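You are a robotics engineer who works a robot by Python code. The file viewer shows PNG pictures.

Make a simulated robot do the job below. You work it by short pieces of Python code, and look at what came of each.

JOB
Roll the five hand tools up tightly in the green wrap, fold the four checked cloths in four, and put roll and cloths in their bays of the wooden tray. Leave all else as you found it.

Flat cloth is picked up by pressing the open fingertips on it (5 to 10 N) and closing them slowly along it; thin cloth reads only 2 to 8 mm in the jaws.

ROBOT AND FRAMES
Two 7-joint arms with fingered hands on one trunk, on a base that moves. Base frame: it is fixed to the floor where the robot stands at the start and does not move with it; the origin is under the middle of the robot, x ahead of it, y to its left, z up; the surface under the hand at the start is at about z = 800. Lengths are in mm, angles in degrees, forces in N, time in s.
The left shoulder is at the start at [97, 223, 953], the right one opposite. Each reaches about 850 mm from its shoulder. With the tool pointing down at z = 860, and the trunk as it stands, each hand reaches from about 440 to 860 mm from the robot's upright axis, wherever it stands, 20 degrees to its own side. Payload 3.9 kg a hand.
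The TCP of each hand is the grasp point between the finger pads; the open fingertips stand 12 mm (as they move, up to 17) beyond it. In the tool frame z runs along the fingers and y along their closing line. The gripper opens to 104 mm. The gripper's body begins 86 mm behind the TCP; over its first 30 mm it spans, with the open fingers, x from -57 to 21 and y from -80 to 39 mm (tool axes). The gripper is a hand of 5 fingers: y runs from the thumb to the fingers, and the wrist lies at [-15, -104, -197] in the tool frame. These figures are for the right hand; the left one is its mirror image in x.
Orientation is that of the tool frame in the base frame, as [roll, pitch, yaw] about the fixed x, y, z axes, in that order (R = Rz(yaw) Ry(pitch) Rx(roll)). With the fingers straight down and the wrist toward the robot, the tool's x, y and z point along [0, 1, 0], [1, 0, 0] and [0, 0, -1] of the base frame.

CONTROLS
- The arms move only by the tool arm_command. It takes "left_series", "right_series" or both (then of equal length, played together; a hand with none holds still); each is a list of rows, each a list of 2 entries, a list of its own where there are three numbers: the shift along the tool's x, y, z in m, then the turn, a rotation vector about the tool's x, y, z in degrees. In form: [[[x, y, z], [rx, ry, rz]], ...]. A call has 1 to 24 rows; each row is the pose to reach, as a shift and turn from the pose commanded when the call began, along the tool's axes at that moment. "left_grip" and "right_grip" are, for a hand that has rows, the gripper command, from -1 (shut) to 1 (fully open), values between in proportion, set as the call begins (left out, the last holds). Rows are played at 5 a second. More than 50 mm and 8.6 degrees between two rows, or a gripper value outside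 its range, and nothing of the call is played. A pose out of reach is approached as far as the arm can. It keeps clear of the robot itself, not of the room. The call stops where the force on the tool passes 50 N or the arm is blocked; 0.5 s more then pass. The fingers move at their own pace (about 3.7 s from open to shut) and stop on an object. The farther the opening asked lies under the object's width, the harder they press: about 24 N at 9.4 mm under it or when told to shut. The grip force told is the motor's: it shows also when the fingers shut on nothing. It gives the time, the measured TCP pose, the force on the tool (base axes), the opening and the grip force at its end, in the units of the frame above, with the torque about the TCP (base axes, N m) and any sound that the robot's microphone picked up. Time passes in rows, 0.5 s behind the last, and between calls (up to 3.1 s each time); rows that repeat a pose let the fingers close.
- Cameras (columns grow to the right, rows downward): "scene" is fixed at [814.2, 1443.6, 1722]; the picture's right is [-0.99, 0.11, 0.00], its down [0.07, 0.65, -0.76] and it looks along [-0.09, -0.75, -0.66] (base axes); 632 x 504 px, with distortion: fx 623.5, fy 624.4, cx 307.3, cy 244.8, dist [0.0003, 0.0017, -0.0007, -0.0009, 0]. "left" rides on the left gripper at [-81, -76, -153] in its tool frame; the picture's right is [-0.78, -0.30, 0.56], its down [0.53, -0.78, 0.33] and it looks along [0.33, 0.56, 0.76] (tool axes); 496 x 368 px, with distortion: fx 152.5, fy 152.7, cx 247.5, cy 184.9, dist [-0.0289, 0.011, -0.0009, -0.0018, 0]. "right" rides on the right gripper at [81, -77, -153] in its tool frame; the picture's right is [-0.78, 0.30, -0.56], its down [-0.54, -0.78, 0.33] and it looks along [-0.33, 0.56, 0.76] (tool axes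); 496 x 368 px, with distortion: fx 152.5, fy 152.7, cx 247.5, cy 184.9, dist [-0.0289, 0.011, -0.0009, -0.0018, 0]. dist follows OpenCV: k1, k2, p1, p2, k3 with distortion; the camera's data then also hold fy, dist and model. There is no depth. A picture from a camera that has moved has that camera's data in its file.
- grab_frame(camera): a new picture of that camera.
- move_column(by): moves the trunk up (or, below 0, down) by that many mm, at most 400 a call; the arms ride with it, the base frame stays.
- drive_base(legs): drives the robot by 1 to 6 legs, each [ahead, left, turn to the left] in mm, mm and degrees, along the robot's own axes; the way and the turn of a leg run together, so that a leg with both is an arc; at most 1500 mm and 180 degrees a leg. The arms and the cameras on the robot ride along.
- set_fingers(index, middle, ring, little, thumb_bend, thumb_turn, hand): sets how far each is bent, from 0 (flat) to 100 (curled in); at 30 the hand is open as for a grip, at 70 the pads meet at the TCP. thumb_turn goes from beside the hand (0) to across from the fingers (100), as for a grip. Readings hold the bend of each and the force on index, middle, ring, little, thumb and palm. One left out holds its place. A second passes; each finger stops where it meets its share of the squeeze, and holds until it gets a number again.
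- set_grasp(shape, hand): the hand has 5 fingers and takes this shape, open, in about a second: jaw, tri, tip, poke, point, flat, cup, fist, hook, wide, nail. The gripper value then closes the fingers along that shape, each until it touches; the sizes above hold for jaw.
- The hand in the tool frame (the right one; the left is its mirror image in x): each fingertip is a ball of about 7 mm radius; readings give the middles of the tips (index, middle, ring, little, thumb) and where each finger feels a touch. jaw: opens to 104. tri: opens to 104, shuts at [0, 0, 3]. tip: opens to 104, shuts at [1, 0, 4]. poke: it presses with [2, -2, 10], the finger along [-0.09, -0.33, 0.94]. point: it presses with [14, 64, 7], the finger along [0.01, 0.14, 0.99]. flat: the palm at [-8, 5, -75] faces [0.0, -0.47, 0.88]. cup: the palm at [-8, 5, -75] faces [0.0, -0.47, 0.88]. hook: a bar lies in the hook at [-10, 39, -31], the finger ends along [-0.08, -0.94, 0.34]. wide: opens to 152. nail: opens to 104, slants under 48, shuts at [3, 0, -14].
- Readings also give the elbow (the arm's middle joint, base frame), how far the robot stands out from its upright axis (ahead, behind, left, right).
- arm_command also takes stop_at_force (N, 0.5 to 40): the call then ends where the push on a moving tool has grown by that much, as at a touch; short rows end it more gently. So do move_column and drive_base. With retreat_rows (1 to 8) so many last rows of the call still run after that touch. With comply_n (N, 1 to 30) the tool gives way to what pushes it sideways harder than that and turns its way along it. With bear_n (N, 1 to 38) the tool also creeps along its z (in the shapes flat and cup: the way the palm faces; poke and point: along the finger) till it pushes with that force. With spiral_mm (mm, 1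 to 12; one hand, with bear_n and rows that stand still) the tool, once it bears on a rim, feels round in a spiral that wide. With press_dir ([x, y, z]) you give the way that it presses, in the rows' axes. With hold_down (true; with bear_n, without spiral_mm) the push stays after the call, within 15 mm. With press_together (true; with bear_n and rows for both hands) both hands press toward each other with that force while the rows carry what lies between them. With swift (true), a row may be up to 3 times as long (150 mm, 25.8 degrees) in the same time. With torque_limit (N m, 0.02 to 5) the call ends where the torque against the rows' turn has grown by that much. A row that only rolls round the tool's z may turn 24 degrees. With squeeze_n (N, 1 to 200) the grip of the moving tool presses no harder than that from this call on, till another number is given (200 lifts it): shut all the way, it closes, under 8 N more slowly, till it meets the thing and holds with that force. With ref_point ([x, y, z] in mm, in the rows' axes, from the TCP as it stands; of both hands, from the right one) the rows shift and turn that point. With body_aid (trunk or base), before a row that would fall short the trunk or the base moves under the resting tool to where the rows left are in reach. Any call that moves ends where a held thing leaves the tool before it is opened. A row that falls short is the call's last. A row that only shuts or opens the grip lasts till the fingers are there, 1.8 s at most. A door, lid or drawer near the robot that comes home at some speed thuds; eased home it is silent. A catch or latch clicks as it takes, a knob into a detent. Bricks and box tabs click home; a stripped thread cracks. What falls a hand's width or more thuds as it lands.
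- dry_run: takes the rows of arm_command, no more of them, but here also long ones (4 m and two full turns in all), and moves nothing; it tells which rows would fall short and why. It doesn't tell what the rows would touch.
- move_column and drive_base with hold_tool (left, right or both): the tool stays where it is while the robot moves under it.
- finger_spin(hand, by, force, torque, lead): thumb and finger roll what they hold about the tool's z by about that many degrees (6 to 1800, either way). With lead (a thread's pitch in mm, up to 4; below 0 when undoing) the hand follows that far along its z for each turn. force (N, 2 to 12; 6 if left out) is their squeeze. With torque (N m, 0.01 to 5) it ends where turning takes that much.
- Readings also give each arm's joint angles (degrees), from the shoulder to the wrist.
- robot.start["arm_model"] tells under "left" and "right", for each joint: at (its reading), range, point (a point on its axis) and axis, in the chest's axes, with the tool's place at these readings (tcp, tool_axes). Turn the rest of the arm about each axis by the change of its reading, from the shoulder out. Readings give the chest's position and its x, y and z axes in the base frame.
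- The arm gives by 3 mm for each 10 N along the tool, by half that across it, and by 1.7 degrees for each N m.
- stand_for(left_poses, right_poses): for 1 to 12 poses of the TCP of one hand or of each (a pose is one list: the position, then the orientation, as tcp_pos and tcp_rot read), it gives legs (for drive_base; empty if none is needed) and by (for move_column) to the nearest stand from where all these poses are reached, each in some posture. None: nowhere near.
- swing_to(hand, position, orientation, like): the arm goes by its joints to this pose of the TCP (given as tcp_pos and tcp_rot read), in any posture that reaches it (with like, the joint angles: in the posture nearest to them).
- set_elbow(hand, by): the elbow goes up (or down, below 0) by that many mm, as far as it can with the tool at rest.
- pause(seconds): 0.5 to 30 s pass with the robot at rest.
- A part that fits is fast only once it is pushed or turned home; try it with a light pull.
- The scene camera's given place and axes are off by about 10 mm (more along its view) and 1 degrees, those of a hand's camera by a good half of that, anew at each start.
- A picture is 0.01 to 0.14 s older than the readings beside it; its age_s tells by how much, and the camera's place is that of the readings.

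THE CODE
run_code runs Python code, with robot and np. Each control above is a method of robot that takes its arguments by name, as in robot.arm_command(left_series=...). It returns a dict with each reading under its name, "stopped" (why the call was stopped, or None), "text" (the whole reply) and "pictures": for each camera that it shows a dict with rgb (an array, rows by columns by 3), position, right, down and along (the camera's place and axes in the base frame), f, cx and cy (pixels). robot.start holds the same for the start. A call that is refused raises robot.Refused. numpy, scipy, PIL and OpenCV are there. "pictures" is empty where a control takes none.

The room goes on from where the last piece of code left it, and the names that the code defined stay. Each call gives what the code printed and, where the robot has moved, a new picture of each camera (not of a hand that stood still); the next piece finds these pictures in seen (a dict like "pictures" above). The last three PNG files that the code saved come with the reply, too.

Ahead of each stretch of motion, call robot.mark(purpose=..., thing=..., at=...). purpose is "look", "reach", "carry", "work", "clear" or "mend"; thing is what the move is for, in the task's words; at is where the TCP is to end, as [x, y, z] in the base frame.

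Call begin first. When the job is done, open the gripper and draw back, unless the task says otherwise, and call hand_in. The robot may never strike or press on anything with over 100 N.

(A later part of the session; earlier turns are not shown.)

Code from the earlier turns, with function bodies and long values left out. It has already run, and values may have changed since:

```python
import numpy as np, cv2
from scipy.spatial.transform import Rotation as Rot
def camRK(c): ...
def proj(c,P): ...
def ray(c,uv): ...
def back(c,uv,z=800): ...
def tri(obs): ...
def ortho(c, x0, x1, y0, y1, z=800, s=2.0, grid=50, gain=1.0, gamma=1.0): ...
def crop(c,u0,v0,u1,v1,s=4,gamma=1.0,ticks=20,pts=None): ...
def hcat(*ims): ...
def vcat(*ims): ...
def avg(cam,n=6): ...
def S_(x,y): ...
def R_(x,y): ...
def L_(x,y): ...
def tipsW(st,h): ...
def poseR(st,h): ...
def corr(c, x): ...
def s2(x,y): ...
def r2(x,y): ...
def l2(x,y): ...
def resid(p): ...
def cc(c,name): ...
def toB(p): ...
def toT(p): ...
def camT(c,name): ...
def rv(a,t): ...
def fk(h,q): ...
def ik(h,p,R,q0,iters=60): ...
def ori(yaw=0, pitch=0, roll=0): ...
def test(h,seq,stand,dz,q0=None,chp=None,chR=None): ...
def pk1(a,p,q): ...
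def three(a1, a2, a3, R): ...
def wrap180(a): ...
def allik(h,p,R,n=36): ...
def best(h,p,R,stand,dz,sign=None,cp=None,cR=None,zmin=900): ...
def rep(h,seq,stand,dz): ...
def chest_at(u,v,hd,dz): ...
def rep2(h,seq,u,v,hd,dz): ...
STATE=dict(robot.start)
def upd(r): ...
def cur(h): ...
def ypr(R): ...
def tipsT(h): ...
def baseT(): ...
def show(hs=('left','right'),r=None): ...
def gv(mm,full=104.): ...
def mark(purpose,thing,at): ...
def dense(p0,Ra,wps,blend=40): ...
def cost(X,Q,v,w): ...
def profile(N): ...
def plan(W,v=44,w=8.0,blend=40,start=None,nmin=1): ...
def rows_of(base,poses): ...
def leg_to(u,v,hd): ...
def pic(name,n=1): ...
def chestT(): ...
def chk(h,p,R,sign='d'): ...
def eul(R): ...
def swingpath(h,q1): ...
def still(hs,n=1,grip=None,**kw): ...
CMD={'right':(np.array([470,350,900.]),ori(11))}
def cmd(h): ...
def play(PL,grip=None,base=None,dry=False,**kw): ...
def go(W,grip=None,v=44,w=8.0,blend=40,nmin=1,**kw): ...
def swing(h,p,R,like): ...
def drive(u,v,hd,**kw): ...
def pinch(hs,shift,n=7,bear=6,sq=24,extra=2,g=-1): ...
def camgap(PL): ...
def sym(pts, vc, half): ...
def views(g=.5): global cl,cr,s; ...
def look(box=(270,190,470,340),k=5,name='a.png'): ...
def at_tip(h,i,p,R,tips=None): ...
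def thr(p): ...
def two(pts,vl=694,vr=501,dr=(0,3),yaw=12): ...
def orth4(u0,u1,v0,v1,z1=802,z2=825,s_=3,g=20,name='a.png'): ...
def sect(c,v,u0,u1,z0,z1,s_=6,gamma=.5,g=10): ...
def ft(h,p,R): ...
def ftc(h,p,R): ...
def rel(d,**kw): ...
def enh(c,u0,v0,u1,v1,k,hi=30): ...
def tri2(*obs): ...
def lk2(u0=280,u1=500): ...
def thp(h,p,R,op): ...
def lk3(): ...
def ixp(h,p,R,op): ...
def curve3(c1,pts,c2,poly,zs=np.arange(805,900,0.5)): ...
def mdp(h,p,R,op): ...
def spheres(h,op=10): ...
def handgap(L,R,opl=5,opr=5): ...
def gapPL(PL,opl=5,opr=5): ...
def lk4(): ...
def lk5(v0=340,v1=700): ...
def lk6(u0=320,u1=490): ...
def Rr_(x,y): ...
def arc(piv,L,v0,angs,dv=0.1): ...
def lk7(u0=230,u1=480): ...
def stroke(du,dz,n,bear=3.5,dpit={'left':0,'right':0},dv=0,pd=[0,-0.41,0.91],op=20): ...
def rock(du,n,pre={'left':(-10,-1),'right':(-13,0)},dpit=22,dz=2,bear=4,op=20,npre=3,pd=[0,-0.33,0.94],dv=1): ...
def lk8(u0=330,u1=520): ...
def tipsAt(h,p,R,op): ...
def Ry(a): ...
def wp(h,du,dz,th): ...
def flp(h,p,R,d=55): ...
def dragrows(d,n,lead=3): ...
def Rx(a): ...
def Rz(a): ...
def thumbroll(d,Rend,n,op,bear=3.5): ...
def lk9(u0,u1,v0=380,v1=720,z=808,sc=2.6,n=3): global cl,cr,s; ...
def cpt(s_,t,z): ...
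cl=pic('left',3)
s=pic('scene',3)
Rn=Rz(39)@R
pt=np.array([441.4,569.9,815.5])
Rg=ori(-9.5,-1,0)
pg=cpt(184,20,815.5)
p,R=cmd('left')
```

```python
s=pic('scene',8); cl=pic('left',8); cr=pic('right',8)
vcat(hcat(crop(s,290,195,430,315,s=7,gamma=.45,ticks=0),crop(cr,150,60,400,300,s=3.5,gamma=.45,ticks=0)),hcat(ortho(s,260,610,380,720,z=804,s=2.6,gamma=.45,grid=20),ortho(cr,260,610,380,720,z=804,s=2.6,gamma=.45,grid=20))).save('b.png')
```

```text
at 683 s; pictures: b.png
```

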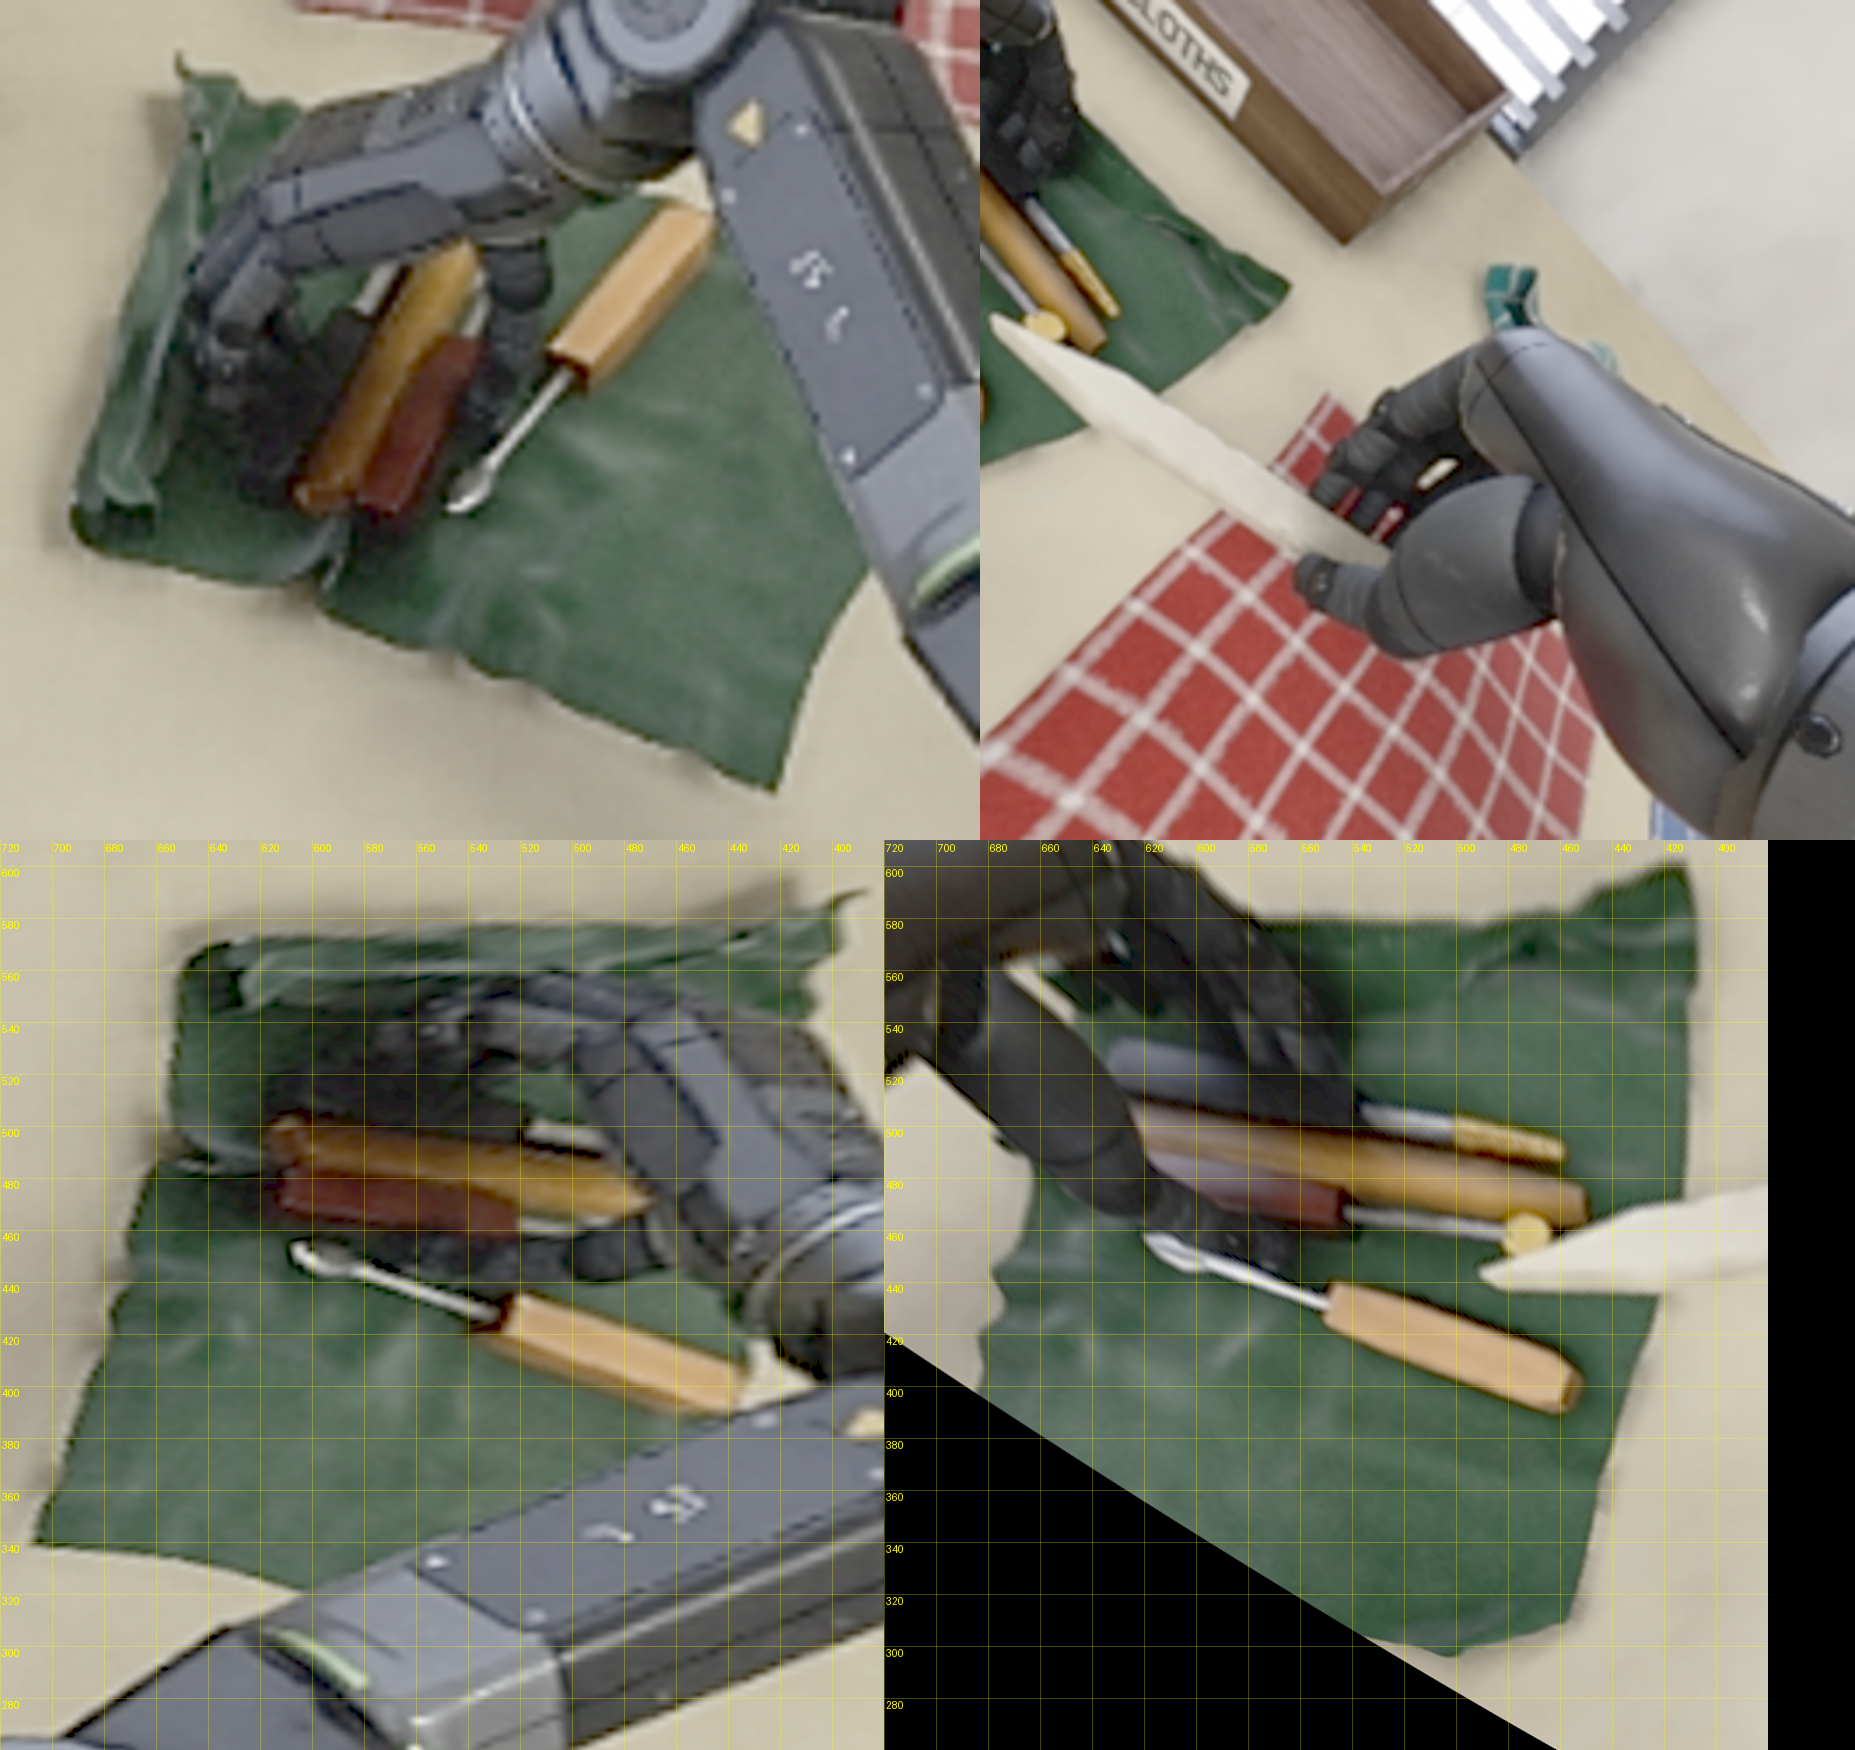

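```python
print(cur('right')[0],ypr(cur('right')[1]),STATE['right_finger_gap'],STATE['right_fingertips'],STATE['right_joint angles'])
for yaw in (20,30,40,50):
  for pit in (-25,-35):
    for P in ((350,660,809),(340,630,809)):
        Rr=ori(yaw,pit,0); p,_=thp('right',P,Rr,12.6)
        p2=p+np.array([-32,0,0])
        print(yaw,pit,P,handgap(cmd('left'),(p,Rr),54,13),chk('right',p,Rr),chk('right',p2,Rr))
```

```text
[424.6 320.  894.9] [15.  -0.9  5.2] 12.6 [[6.2, 13.9, 3.6], [-10.9, 12.9, 3.5], [-26.4, 9.9, -1.4], [-43.0, 11.4, -12.0], [-0.2, -15.2, 2.5]] [116.4, 65.3, -122.2, 109.2, 75.9, -40.2, 37.9]
20 -25 (350, 660, 809) (np.float64(31.6), 32, 17) (28, array([  86.,   14., -115.,  115.,    6.,  -79.,  106.]), array([ 264.,  313., 1060.])) (23, array([  87.,   11., -118.,  120.,    6.,  -84.,  111.]), array([ 268.,  327., 1067.]))
20 -25 (340, 630, 809) (np.float64(20.9), 32, 17) (23, array([  87.,   18., -117.,  121.,    3.,  -79.,  108.]), array([ 259.,  286., 1065.])) (18, array([  96.,   11., -127.,  125.,    6.,  -84.,  121.]), array([ 272.,  327., 1110.]))
20 -35 (350, 660, 809) (np.float64(36.1), 32, 17) (27, array([  76.,   16., -112.,  116.,  -12.,  -83.,  103.]), array([ 247.,  299., 1007.])) (23, array([  85.,   10., -123.,  120.,   -8.,  -91.,  115.]), array([ 265.,  334., 1049.]))
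20 -35 (340, 630, 809) (np.float64(30.5), 32, 17) (22, array([  85.,   17., -122.,  121.,  -11.,  -85.,  113.]), array([ 258.,  292., 1050.])) (18, array([  86.,   14., -126.,  125.,  -11.,  -93.,  116.]), array([ 263.,  310., 1054.]))
30 -25 (350, 660, 809) (np.float64(29.0), 28, 24) (27, array([  86.,   19., -114.,  116.,    2.,  -66.,  100.]), array([ 257.,  283., 1060.])) (22, array([  87.,   17., -118.,  121.,    1.,  -72.,  104.]), array([ 261.,  294., 1066.]))
30 -25 (340, 630, 809) (np.float64(18.3), 32, 17) (22, array([  87.,   24., -116.,  121.,   -0.,  -66.,  101.]), array([ 249.,  256., 1065.])) (17, array([  96.,   17., -128.,  126.,   -1.,  -73.,  115.]), array([ 265.,  292., 1110.]))
30 -35 (350, 660, 809) (np.float64(34.7), 32, 17) (26, array([  83.,   19., -119.,  117.,  -14.,  -71.,  108.]), array([ 254.,  282., 1045.])) (22, array([  85.,   17., -123.,  122.,  -15.,  -78.,  111.]), array([ 259.,  296., 1051.]))
30 -35 (340, 630, 809) (np.float64(24.8), 32, 17) (22, array([  84.,   24., -121.,  122.,  -17.,  -71.,  109.]), array([ 246.,  255., 1051.])) (17, array([  86.,   21., -126.,  126.,  -18.,  -78.,  112.]), array([ 252.,  270., 1056.]))
40 -25 (350, 660, 809) (np.float64(24.9), 28, 24) (28, array([  85.,   24., -112.,  115.,    1.,  -53.,   93.]), array([ 248.,  257., 1057.])) (23, array([  87.,   22., -116.,  121.,   -2.,  -59.,   98.]), array([ 252.,  265., 1065.]))
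40 -25 (340, 630, 809) (np.float64(19.3), 32, 17) (23, array([  86.,   29., -114.,  120.,   -2.,  -52.,   94.]), array([ 237.,  229., 1062.])) (18, array([  95.,   23., -127.,  125.,   -6.,  -59.,  109.]), array([ 255.,  260., 1109.]))
40 -35 (350, 660, 809) (np.float64(34.8), 32, 18) (27, array([  83.,   25., -117.,  116.,  -19.,  -56.,  105.]), array([ 242.,  251., 1044.])) (22, array([  84.,   23., -121.,  121.,  -20.,  -63.,  108.]), array([ 248.,  261., 1051.]))
40 -35 (340, 630, 809) (np.float64(21.7), 32, 17) (23, array([  83.,   30., -119.,  121.,  -22.,  -55.,  106.]), array([ 231.,  224., 1049.])) (18, array([  85.,   28., -124.,  125.,  -24.,  -62.,  109.]), array([ 238.,  233., 1056.]))
50 -25 (350, 660, 809) (np.float64(21.5), 28, 25) (30, array([  83.,   28., -109.,  113.,    3.,  -38.,   84.]), array([ 238.,  237., 1052.])) (25, array([  85.,   27., -114.,  119.,   -2.,  -44.,   90.]), array([ 242.,  240., 1061.]))
50 -25 (340, 630, 809) (np.float64(21.0), 33, 19) (26, array([  84.,   33., -111.,  118.,    0.,  -37.,   84.]), array([ 224.,  209., 1056.])) (20, array([  95.,   28., -126.,  123.,  -10.,  -44.,  104.]), array([ 243.,  233., 1105.]))
50 -35 (350, 660, 809) (np.float64(30.4), 33, 19) (30, array([  81.,   30., -113.,  114.,  -22.,  -39.,  102.]), array([ 230.,  227., 1039.])) (24, array([  83.,   29., -118.,  119.,  -24.,  -46.,  105.]), array([ 235.,  231., 1048.]))
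50 -35 (340, 630, 809) (np.float64(21.7), 32, 17) (26, array([  82.,   35., -115.,  118.,  -26.,  -38.,  104.]), array([ 216.,  199., 1045.])) (20, array([  84.,   34., -121.,  123.,  -28.,  -45.,  106.]), array([ 221.,  204., 1054.]))
at 683 s; pictures: none, as the robot has not moved
```

```python
Rr=ori(30,-35,5)
pa,_=thp('right',(352,660,822),Rr,12.6)
W={'right':[(np.array([320,400,870.]),ori(25,-28,5)),(np.array([305,560,845.]),Rr),(pa+[-8,-12,8],Rr),(pa,Rr)]}
PL=plan(W,start={'right':cmd('right')})
print([handgap(cmd('left'),x,54,13)[0] for x in PL['right']])
for x in PL['right']:
    print((x[0]+x[1]@np.array([135,0,3.])).round(),end=' ')
play(PL,dry=True)
```

```text
[np.float64(122.8), np.float64(98.2), np.float64(83.3), np.float64(75.8), np.float64(65.6), np.float64(57.4), np.float64(48.8), np.float64(45.4), np.float64(44.8), np.float64(27.6), np.float64(25.3), np.float64(28.1)]
[370. 460. 901.] [336. 479. 895.] [302. 497. 888.] [273. 518. 880.] [254. 551. 873.] [248. 589. 866.] [241. 628. 860.] [238. 667. 854.] [250. 706. 851.] [269. 743. 849.] [282. 768. 846.] [289. 779. 840.] dry 12 every row is in reach
right fingertips at the last pose, as now bent (base frame): [[563.0, 529.0, 838.0], [566.0, 512.0, 837.0], [565.0, 496.0, 838.0], [564.0, 478.0, 846.0], [540.0, 518.0, 822.0]]
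at 683 s; pictures: scene
```

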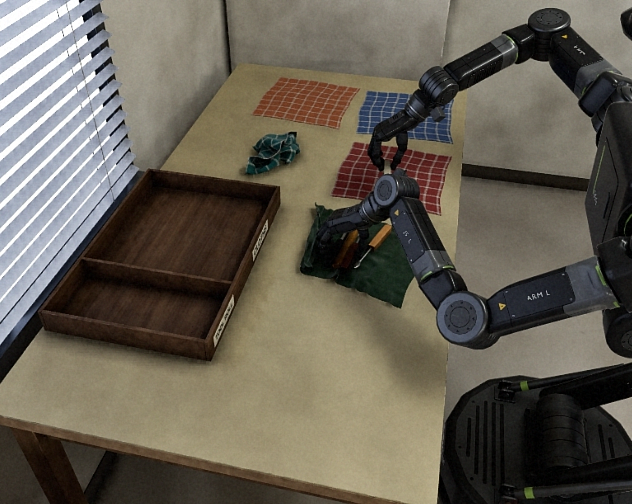

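```python
pa,_=thp('right',(357,662,818),Rr,12.6)
W={'right':[(np.array([320,400,870.]),ori(25,-28,5)),(np.array([305,560,845.]),Rr),(pa+[-8,-12,10],Rr),(pa,Rr)]}
mark('mend','smooth the pleat out of the green wrap',pa+[-37,-10,-9])
go(W)
rel({'right':[0,0,-13]},v=5,stop_at_force=2.5)
print(tipsT('right'))
pd=cur('right')[1].T@np.array([0,0,-1.]); pd=[float(x) for x in pd]
CMD.pop('right',None)
play(dragrows({'right':(-38,-10)},8,lead=2),bear_n=3.5,press_dir=pd)
print(tipsT('right'))
s=pic('scene',8); cl=pic('left',8); cr=pic('right',8)
vcat(hcat(crop(s,290,195,430,315,s=7,gamma=.45,ticks=0),crop(cr,100,20,400,300,s=3,gamma=.45,ticks=0)),hcat(ortho(s,260,610,380,720,z=804,s=2.6,gamma=.45,grid=20),ortho(cl,260,610,380,720,z=804,s=2.6,gamma=.45,grid=20))).save('b.png')
```

```text
right T [367.7 667.6 829.2] ypr [ 29.3 -34.9   5.2] F [-1.  -0.3 -1.7] gap 11.9 gf 13.0 ff [6.1, 2.3, 2.8, 0.0, 11.5, 0.0] q [  72.   27. -103.  117.  -15.  -60.   96.]
STOPPED: stopped in row 4 (right hand): the force on the tool changed by as much as was asked; the commanded pose now lies on the row's line, as far along as the tool got
right T [368.6 667.8 820.1] ypr [ 29.3 -34.9   5.2] F [-1.3 -0.3 -1.6] gap 11.2 gf 13.5 ff [7.1, 4.1, 1.5, 0.0, 12.7, 0.0] q [  70.   27. -103.  116.  -17.  -59.   97.]
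[[378.7 680.9 826.6]
 [387.3 664.  823.7]
 [392.2 649.1 825.6]
 [393.9 630.3 832.6]
 [359.8 664.5 810.5]]
right T [330.7 657.3 818.1] ypr [ 29.4 -35.1   5.3] F [ 0.6 -1.   2.5] gap 10.1 gf 12.8 ff [9.1, 5.0, 2.0, 0.0, 16.3, 0.1] q [  66.   29. -104.  122.  -20.  -64.   95.]
[[342.5 670.9 824.2]
 [349.9 654.9 821. ]
 [353.5 639.5 822.6]
 [356.  619.8 830.6]
 [323.1 655.8 809.8]]
at 689 s; pictures: scene, right, b.png
```

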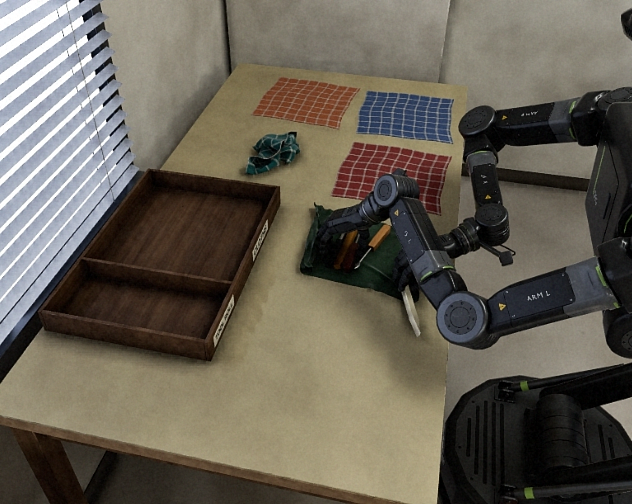

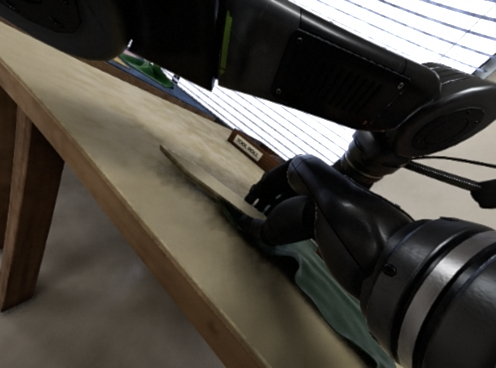

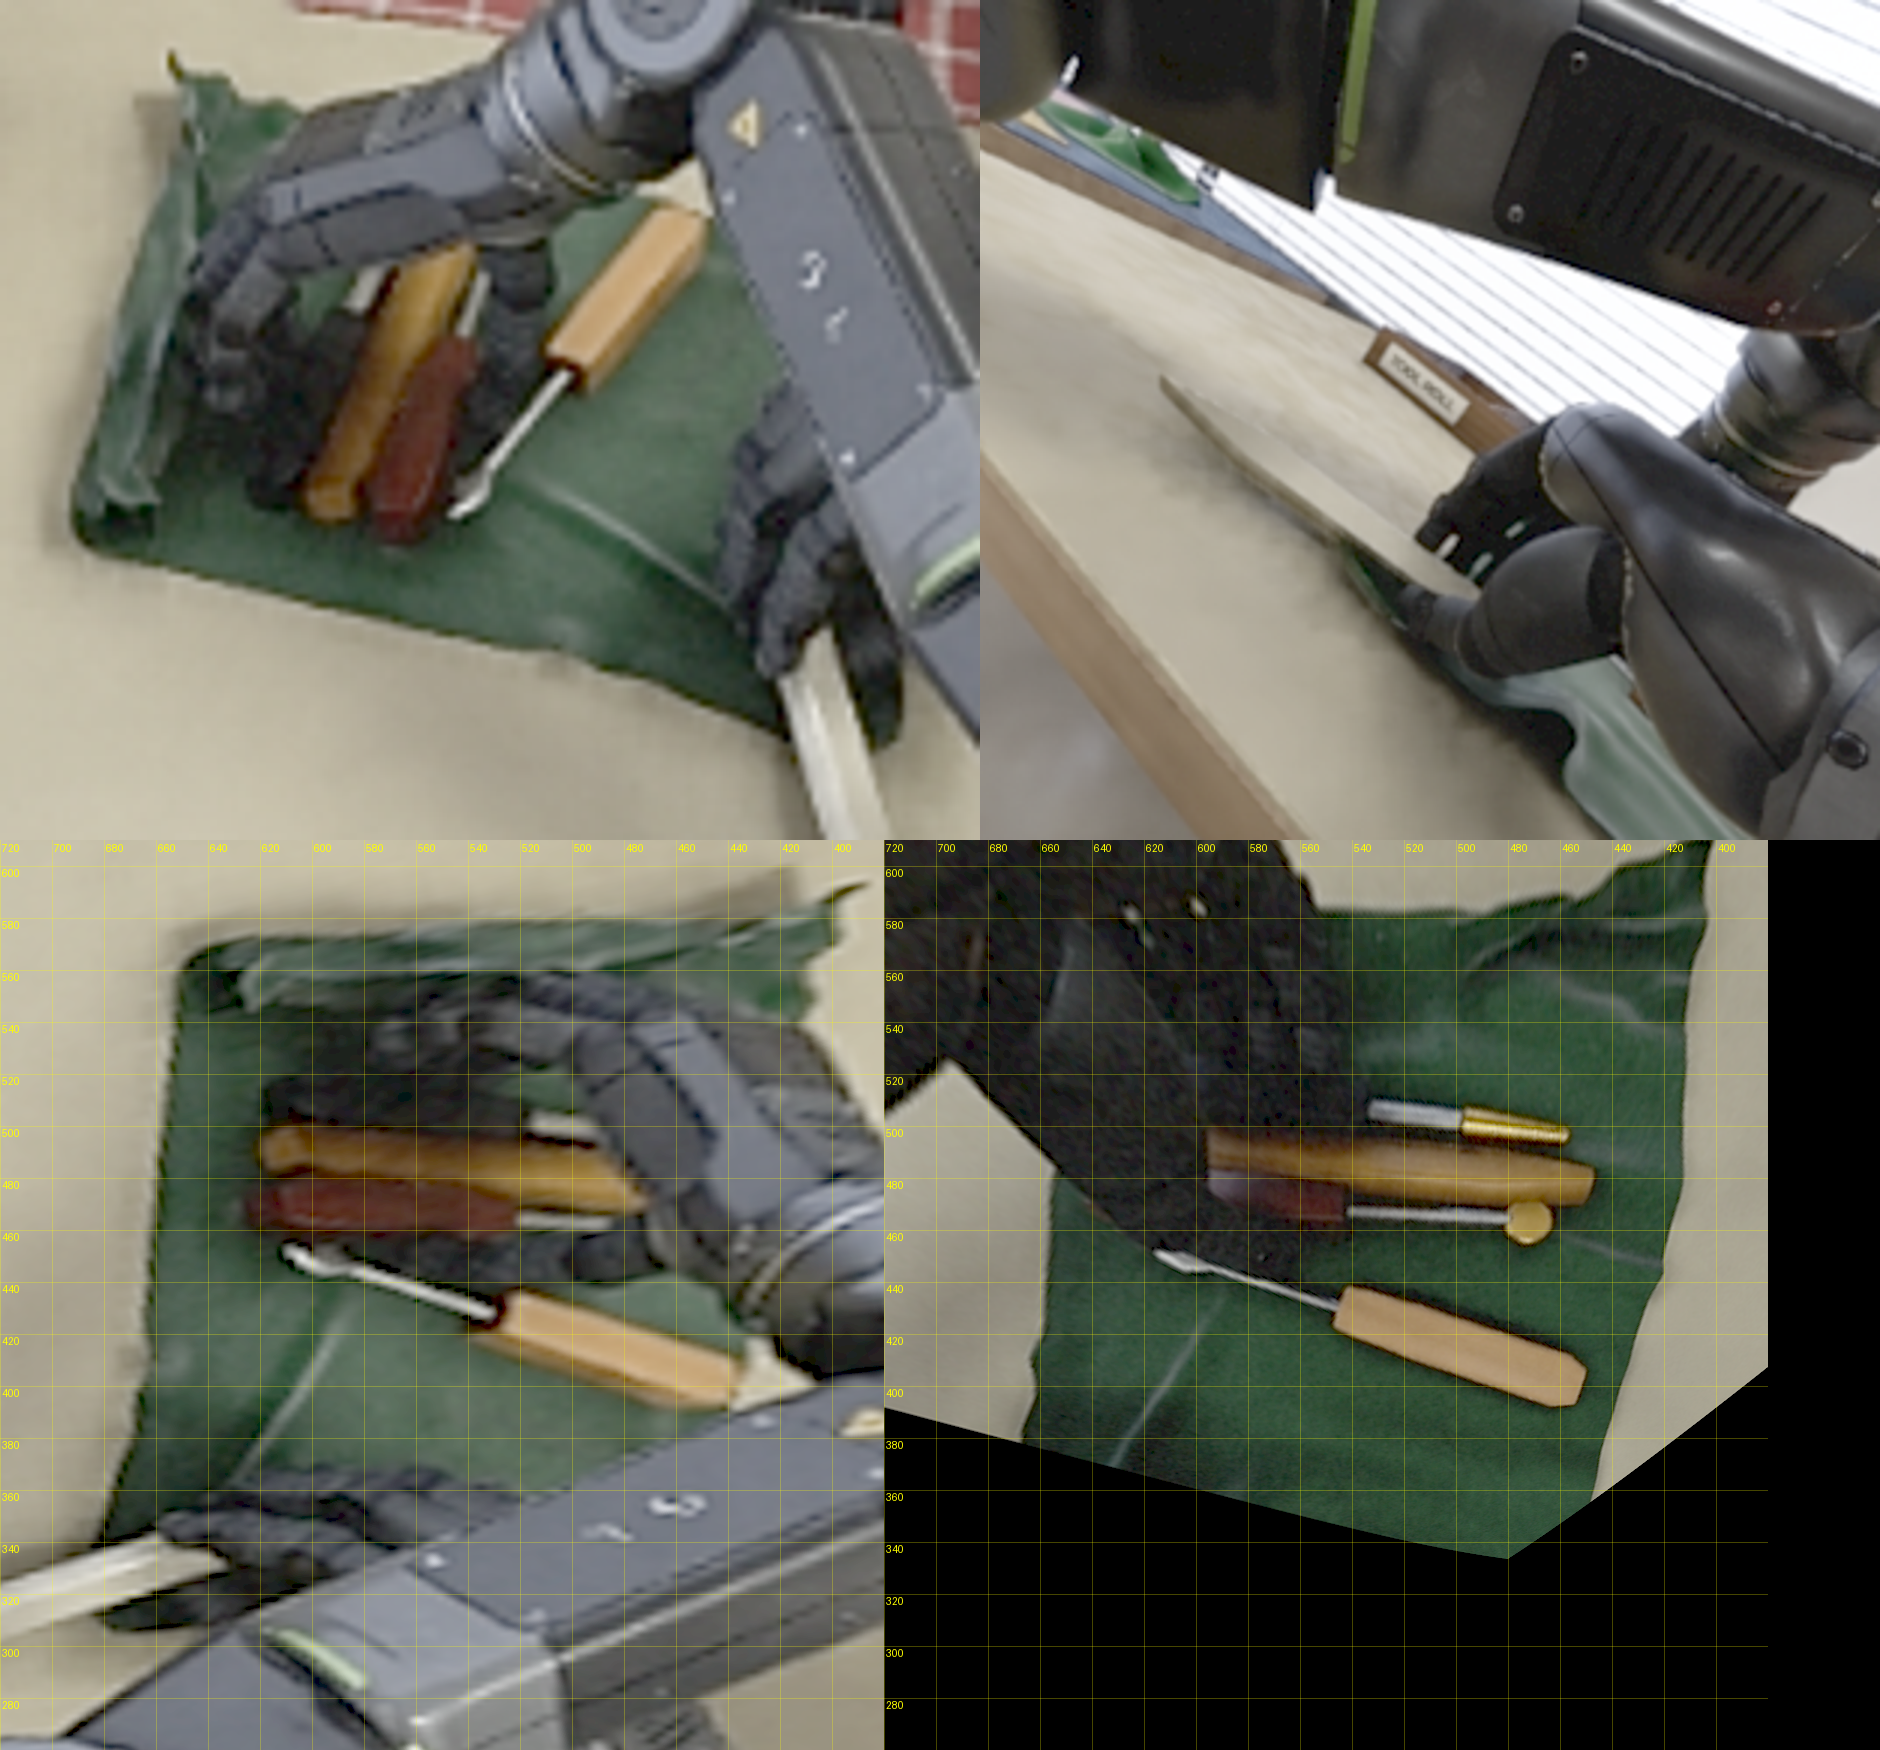

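```python
mark('clear','let go of the wrap and the row',[470,400,880])
pr,Rr_=cur('right'); pl,Rl=cmd('left')
W={'right':[(pr+[-3,-3,26],Rr_),(np.array([300,560,852.]),Rr),(np.array([320,400,875.]),ori(22,-24,5)),(np.array([420,370,880.]),ori(5,-3,5))]}
PL=plan(W,start={'right':cur('right')})
n=len(PL['right'])
PL['left']=[(pl,Rl)]*n
print(gapPL(PL,60,13))
CMD.pop('right',None)
play(PL,grip={'left':gv(61)})
W={'left':[(pl+[0,0,40],Rl),(np.array([500,690,890.]),ori(-15,-3,-8))]}
go(W)
lk9(380,620,z=812)
```

```text
(np.float64(36.9), 28, 19)
right T [419.4 369.6 878.3] ypr [ 5.  -2.8  4.8] F [-0.1 -0.7 -0.4] gap 10.1 gf 13.3 ff [7.8, 4.1, 1.3, 0.0, 13.1, 0.1] q [ 102.   61. -108.  116.   53.  -52.   67.]
left T [484.1 559.6 816. ] ypr [-9.4 -1.2 -0.2] F [ 0.2 -0.   0.1] gap 60.9 gf 0.1 ff [0.0, 0.0, 0.0, 0.1, 0.0, 0.0] q [ 57.   5. -55.  83.  18. -82.  46.]
left T [499.7 690.7 889.8] ypr [-14.7  -3.3  -8.1] F [-0.1 -0.1  0.1] gap 60.9 gf 0.1 ff [0.0, 0.1, 0.0, 0.0, 0.0, 0.1] q [ 56.  24. -40.  95.  39. -80.  30.]
at 694 s; pictures: scene, right, left, a.png
```

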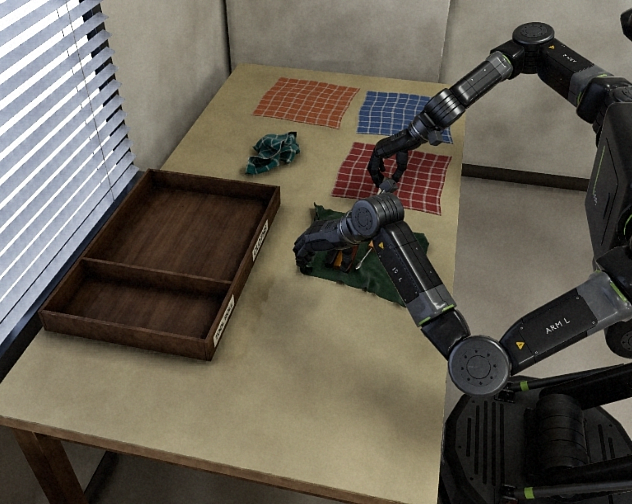

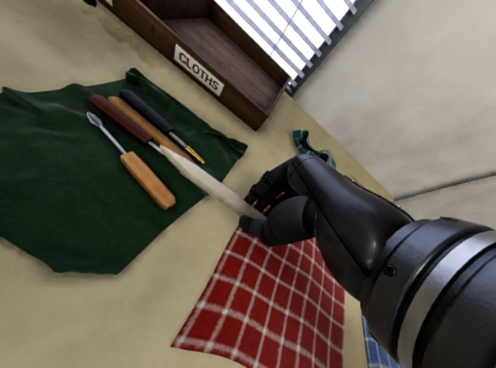

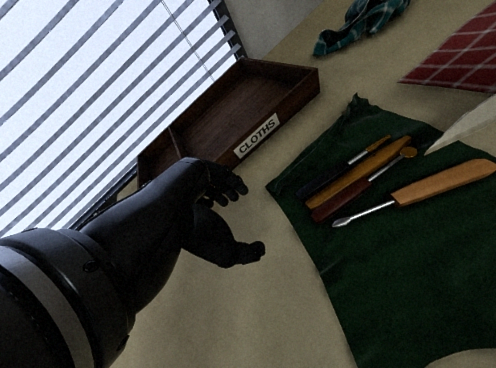

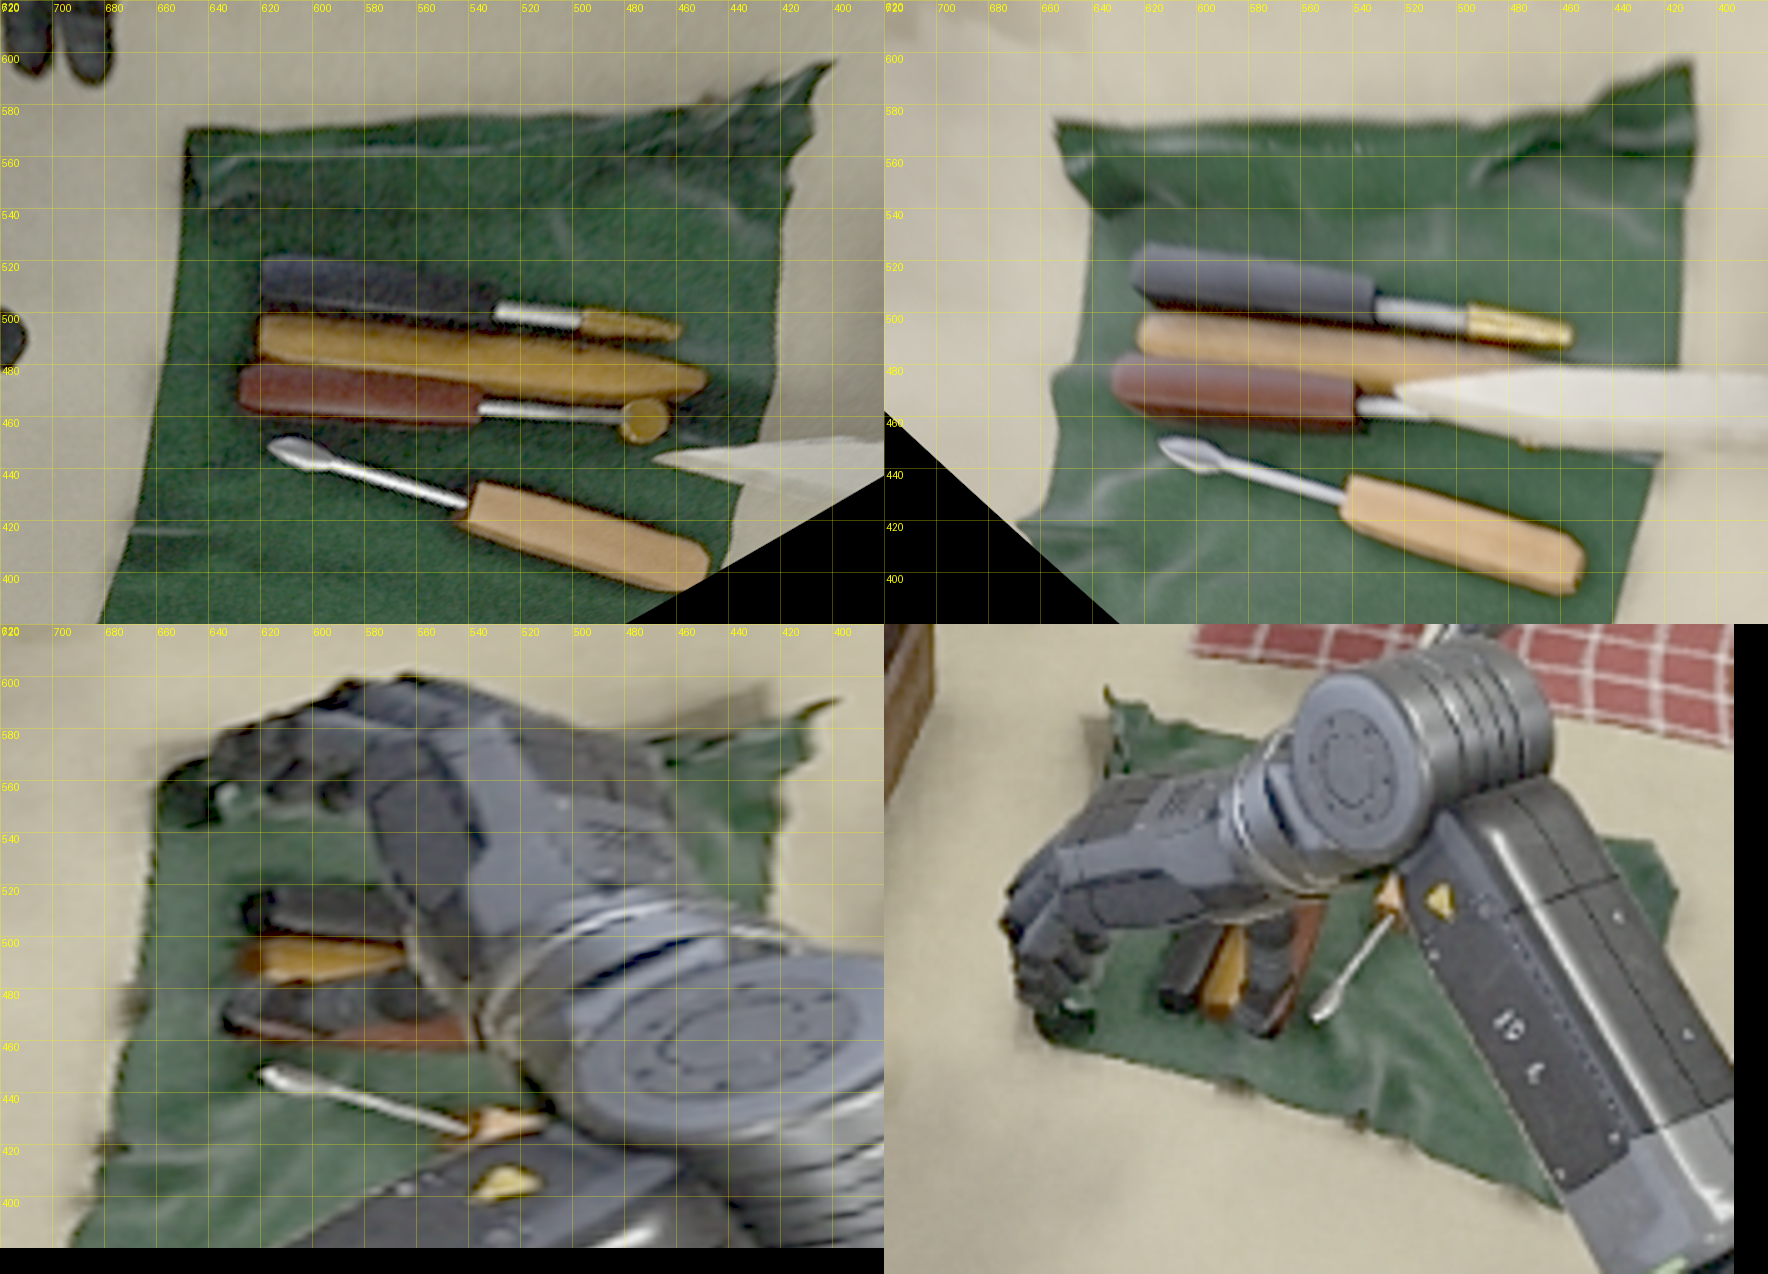

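```python
a=proj(cl,np.array([[443,469,812.]]))[0]; b=proj(cr,np.array([[467,522,812.]]))[0]
P,e=tri2((cl,*a),(cr,*b)); print(P,e)
p,R=cur('right'); print('tip in tool',R.T@(P-p))
print(STATE['right_fingertips'])
hcat(crop(cr,140,120,320,260,s=5,gamma=.5,ticks=0),crop(cl,280,110,496,250,s=5,gamma=.45,ticks=0)).save('b.png')
```

```text
[437.4 503.5 856.9] [1.6, 1.6]
tip in tool [129.4  28.3  33.4]
[[5.6, 17.4, 5.3], [-12.0, 14.4, 5.5], [-27.2, 11.6, -0.5], [-44.1, 10.2, -12.2], [2.0, -11.7, 2.9]]
at 694 s; pictures: b.png
```

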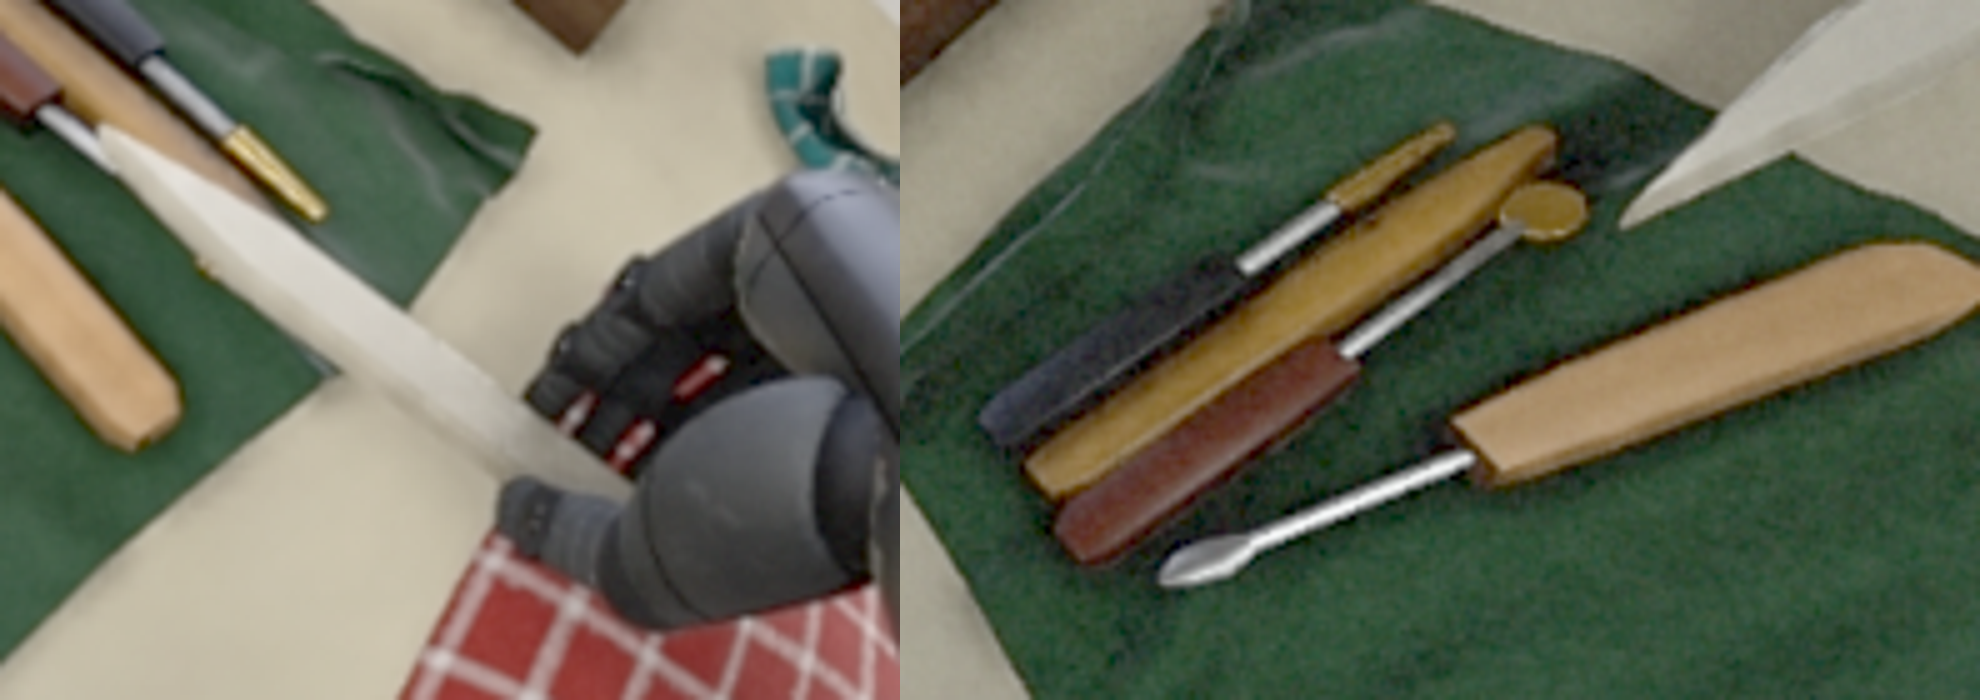

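```python
p,R=cur('right')
d=np.array([129.4,26,29.4]); d/=np.linalg.norm(d)
dw=R@d; tgt=np.array([0.096,0.995,-0.035]); tgt/=np.linalg.norm(tgt)
ax=np.cross(dw,tgt); Rn=Rot.from_rotvec(ax/np.linalg.norm(ax)*np.arcsin(np.linalg.norm(ax))).as_matrix()@R
print(ypr(Rn))
pt=np.array([476.8,484,819.])-Rn@np.array([0,2,4.]); print(pt)
mark('carry','lay the white tool on the row',pt)
W={'right':[(pt+[-6,-20,34],Rn),(pt+[0,0,14],Rn)]}
PL=plan(W,start={'right':cmd('right')}); print(gapPL(PL,60,13))
play(PL)
lk9(380,620,z=826)
```

```text
[ 5.7 -3.9 10. ]
[474.6 483.1 822.8]
(np.float64(95.0), 34, 34)
right T [474.2 482.3 834.1] ypr [ 5.7 -3.9  9.7] F [-0.4 -0.4 -0.4] gap 10.1 gf 12.8 ff [7.8, 4.0, 1.4, 0.0, 13.2, 0.0] q [  94.   41. -107.  102.   46.  -48.   80.]
at 696 s; pictures: scene, right, a.png
```

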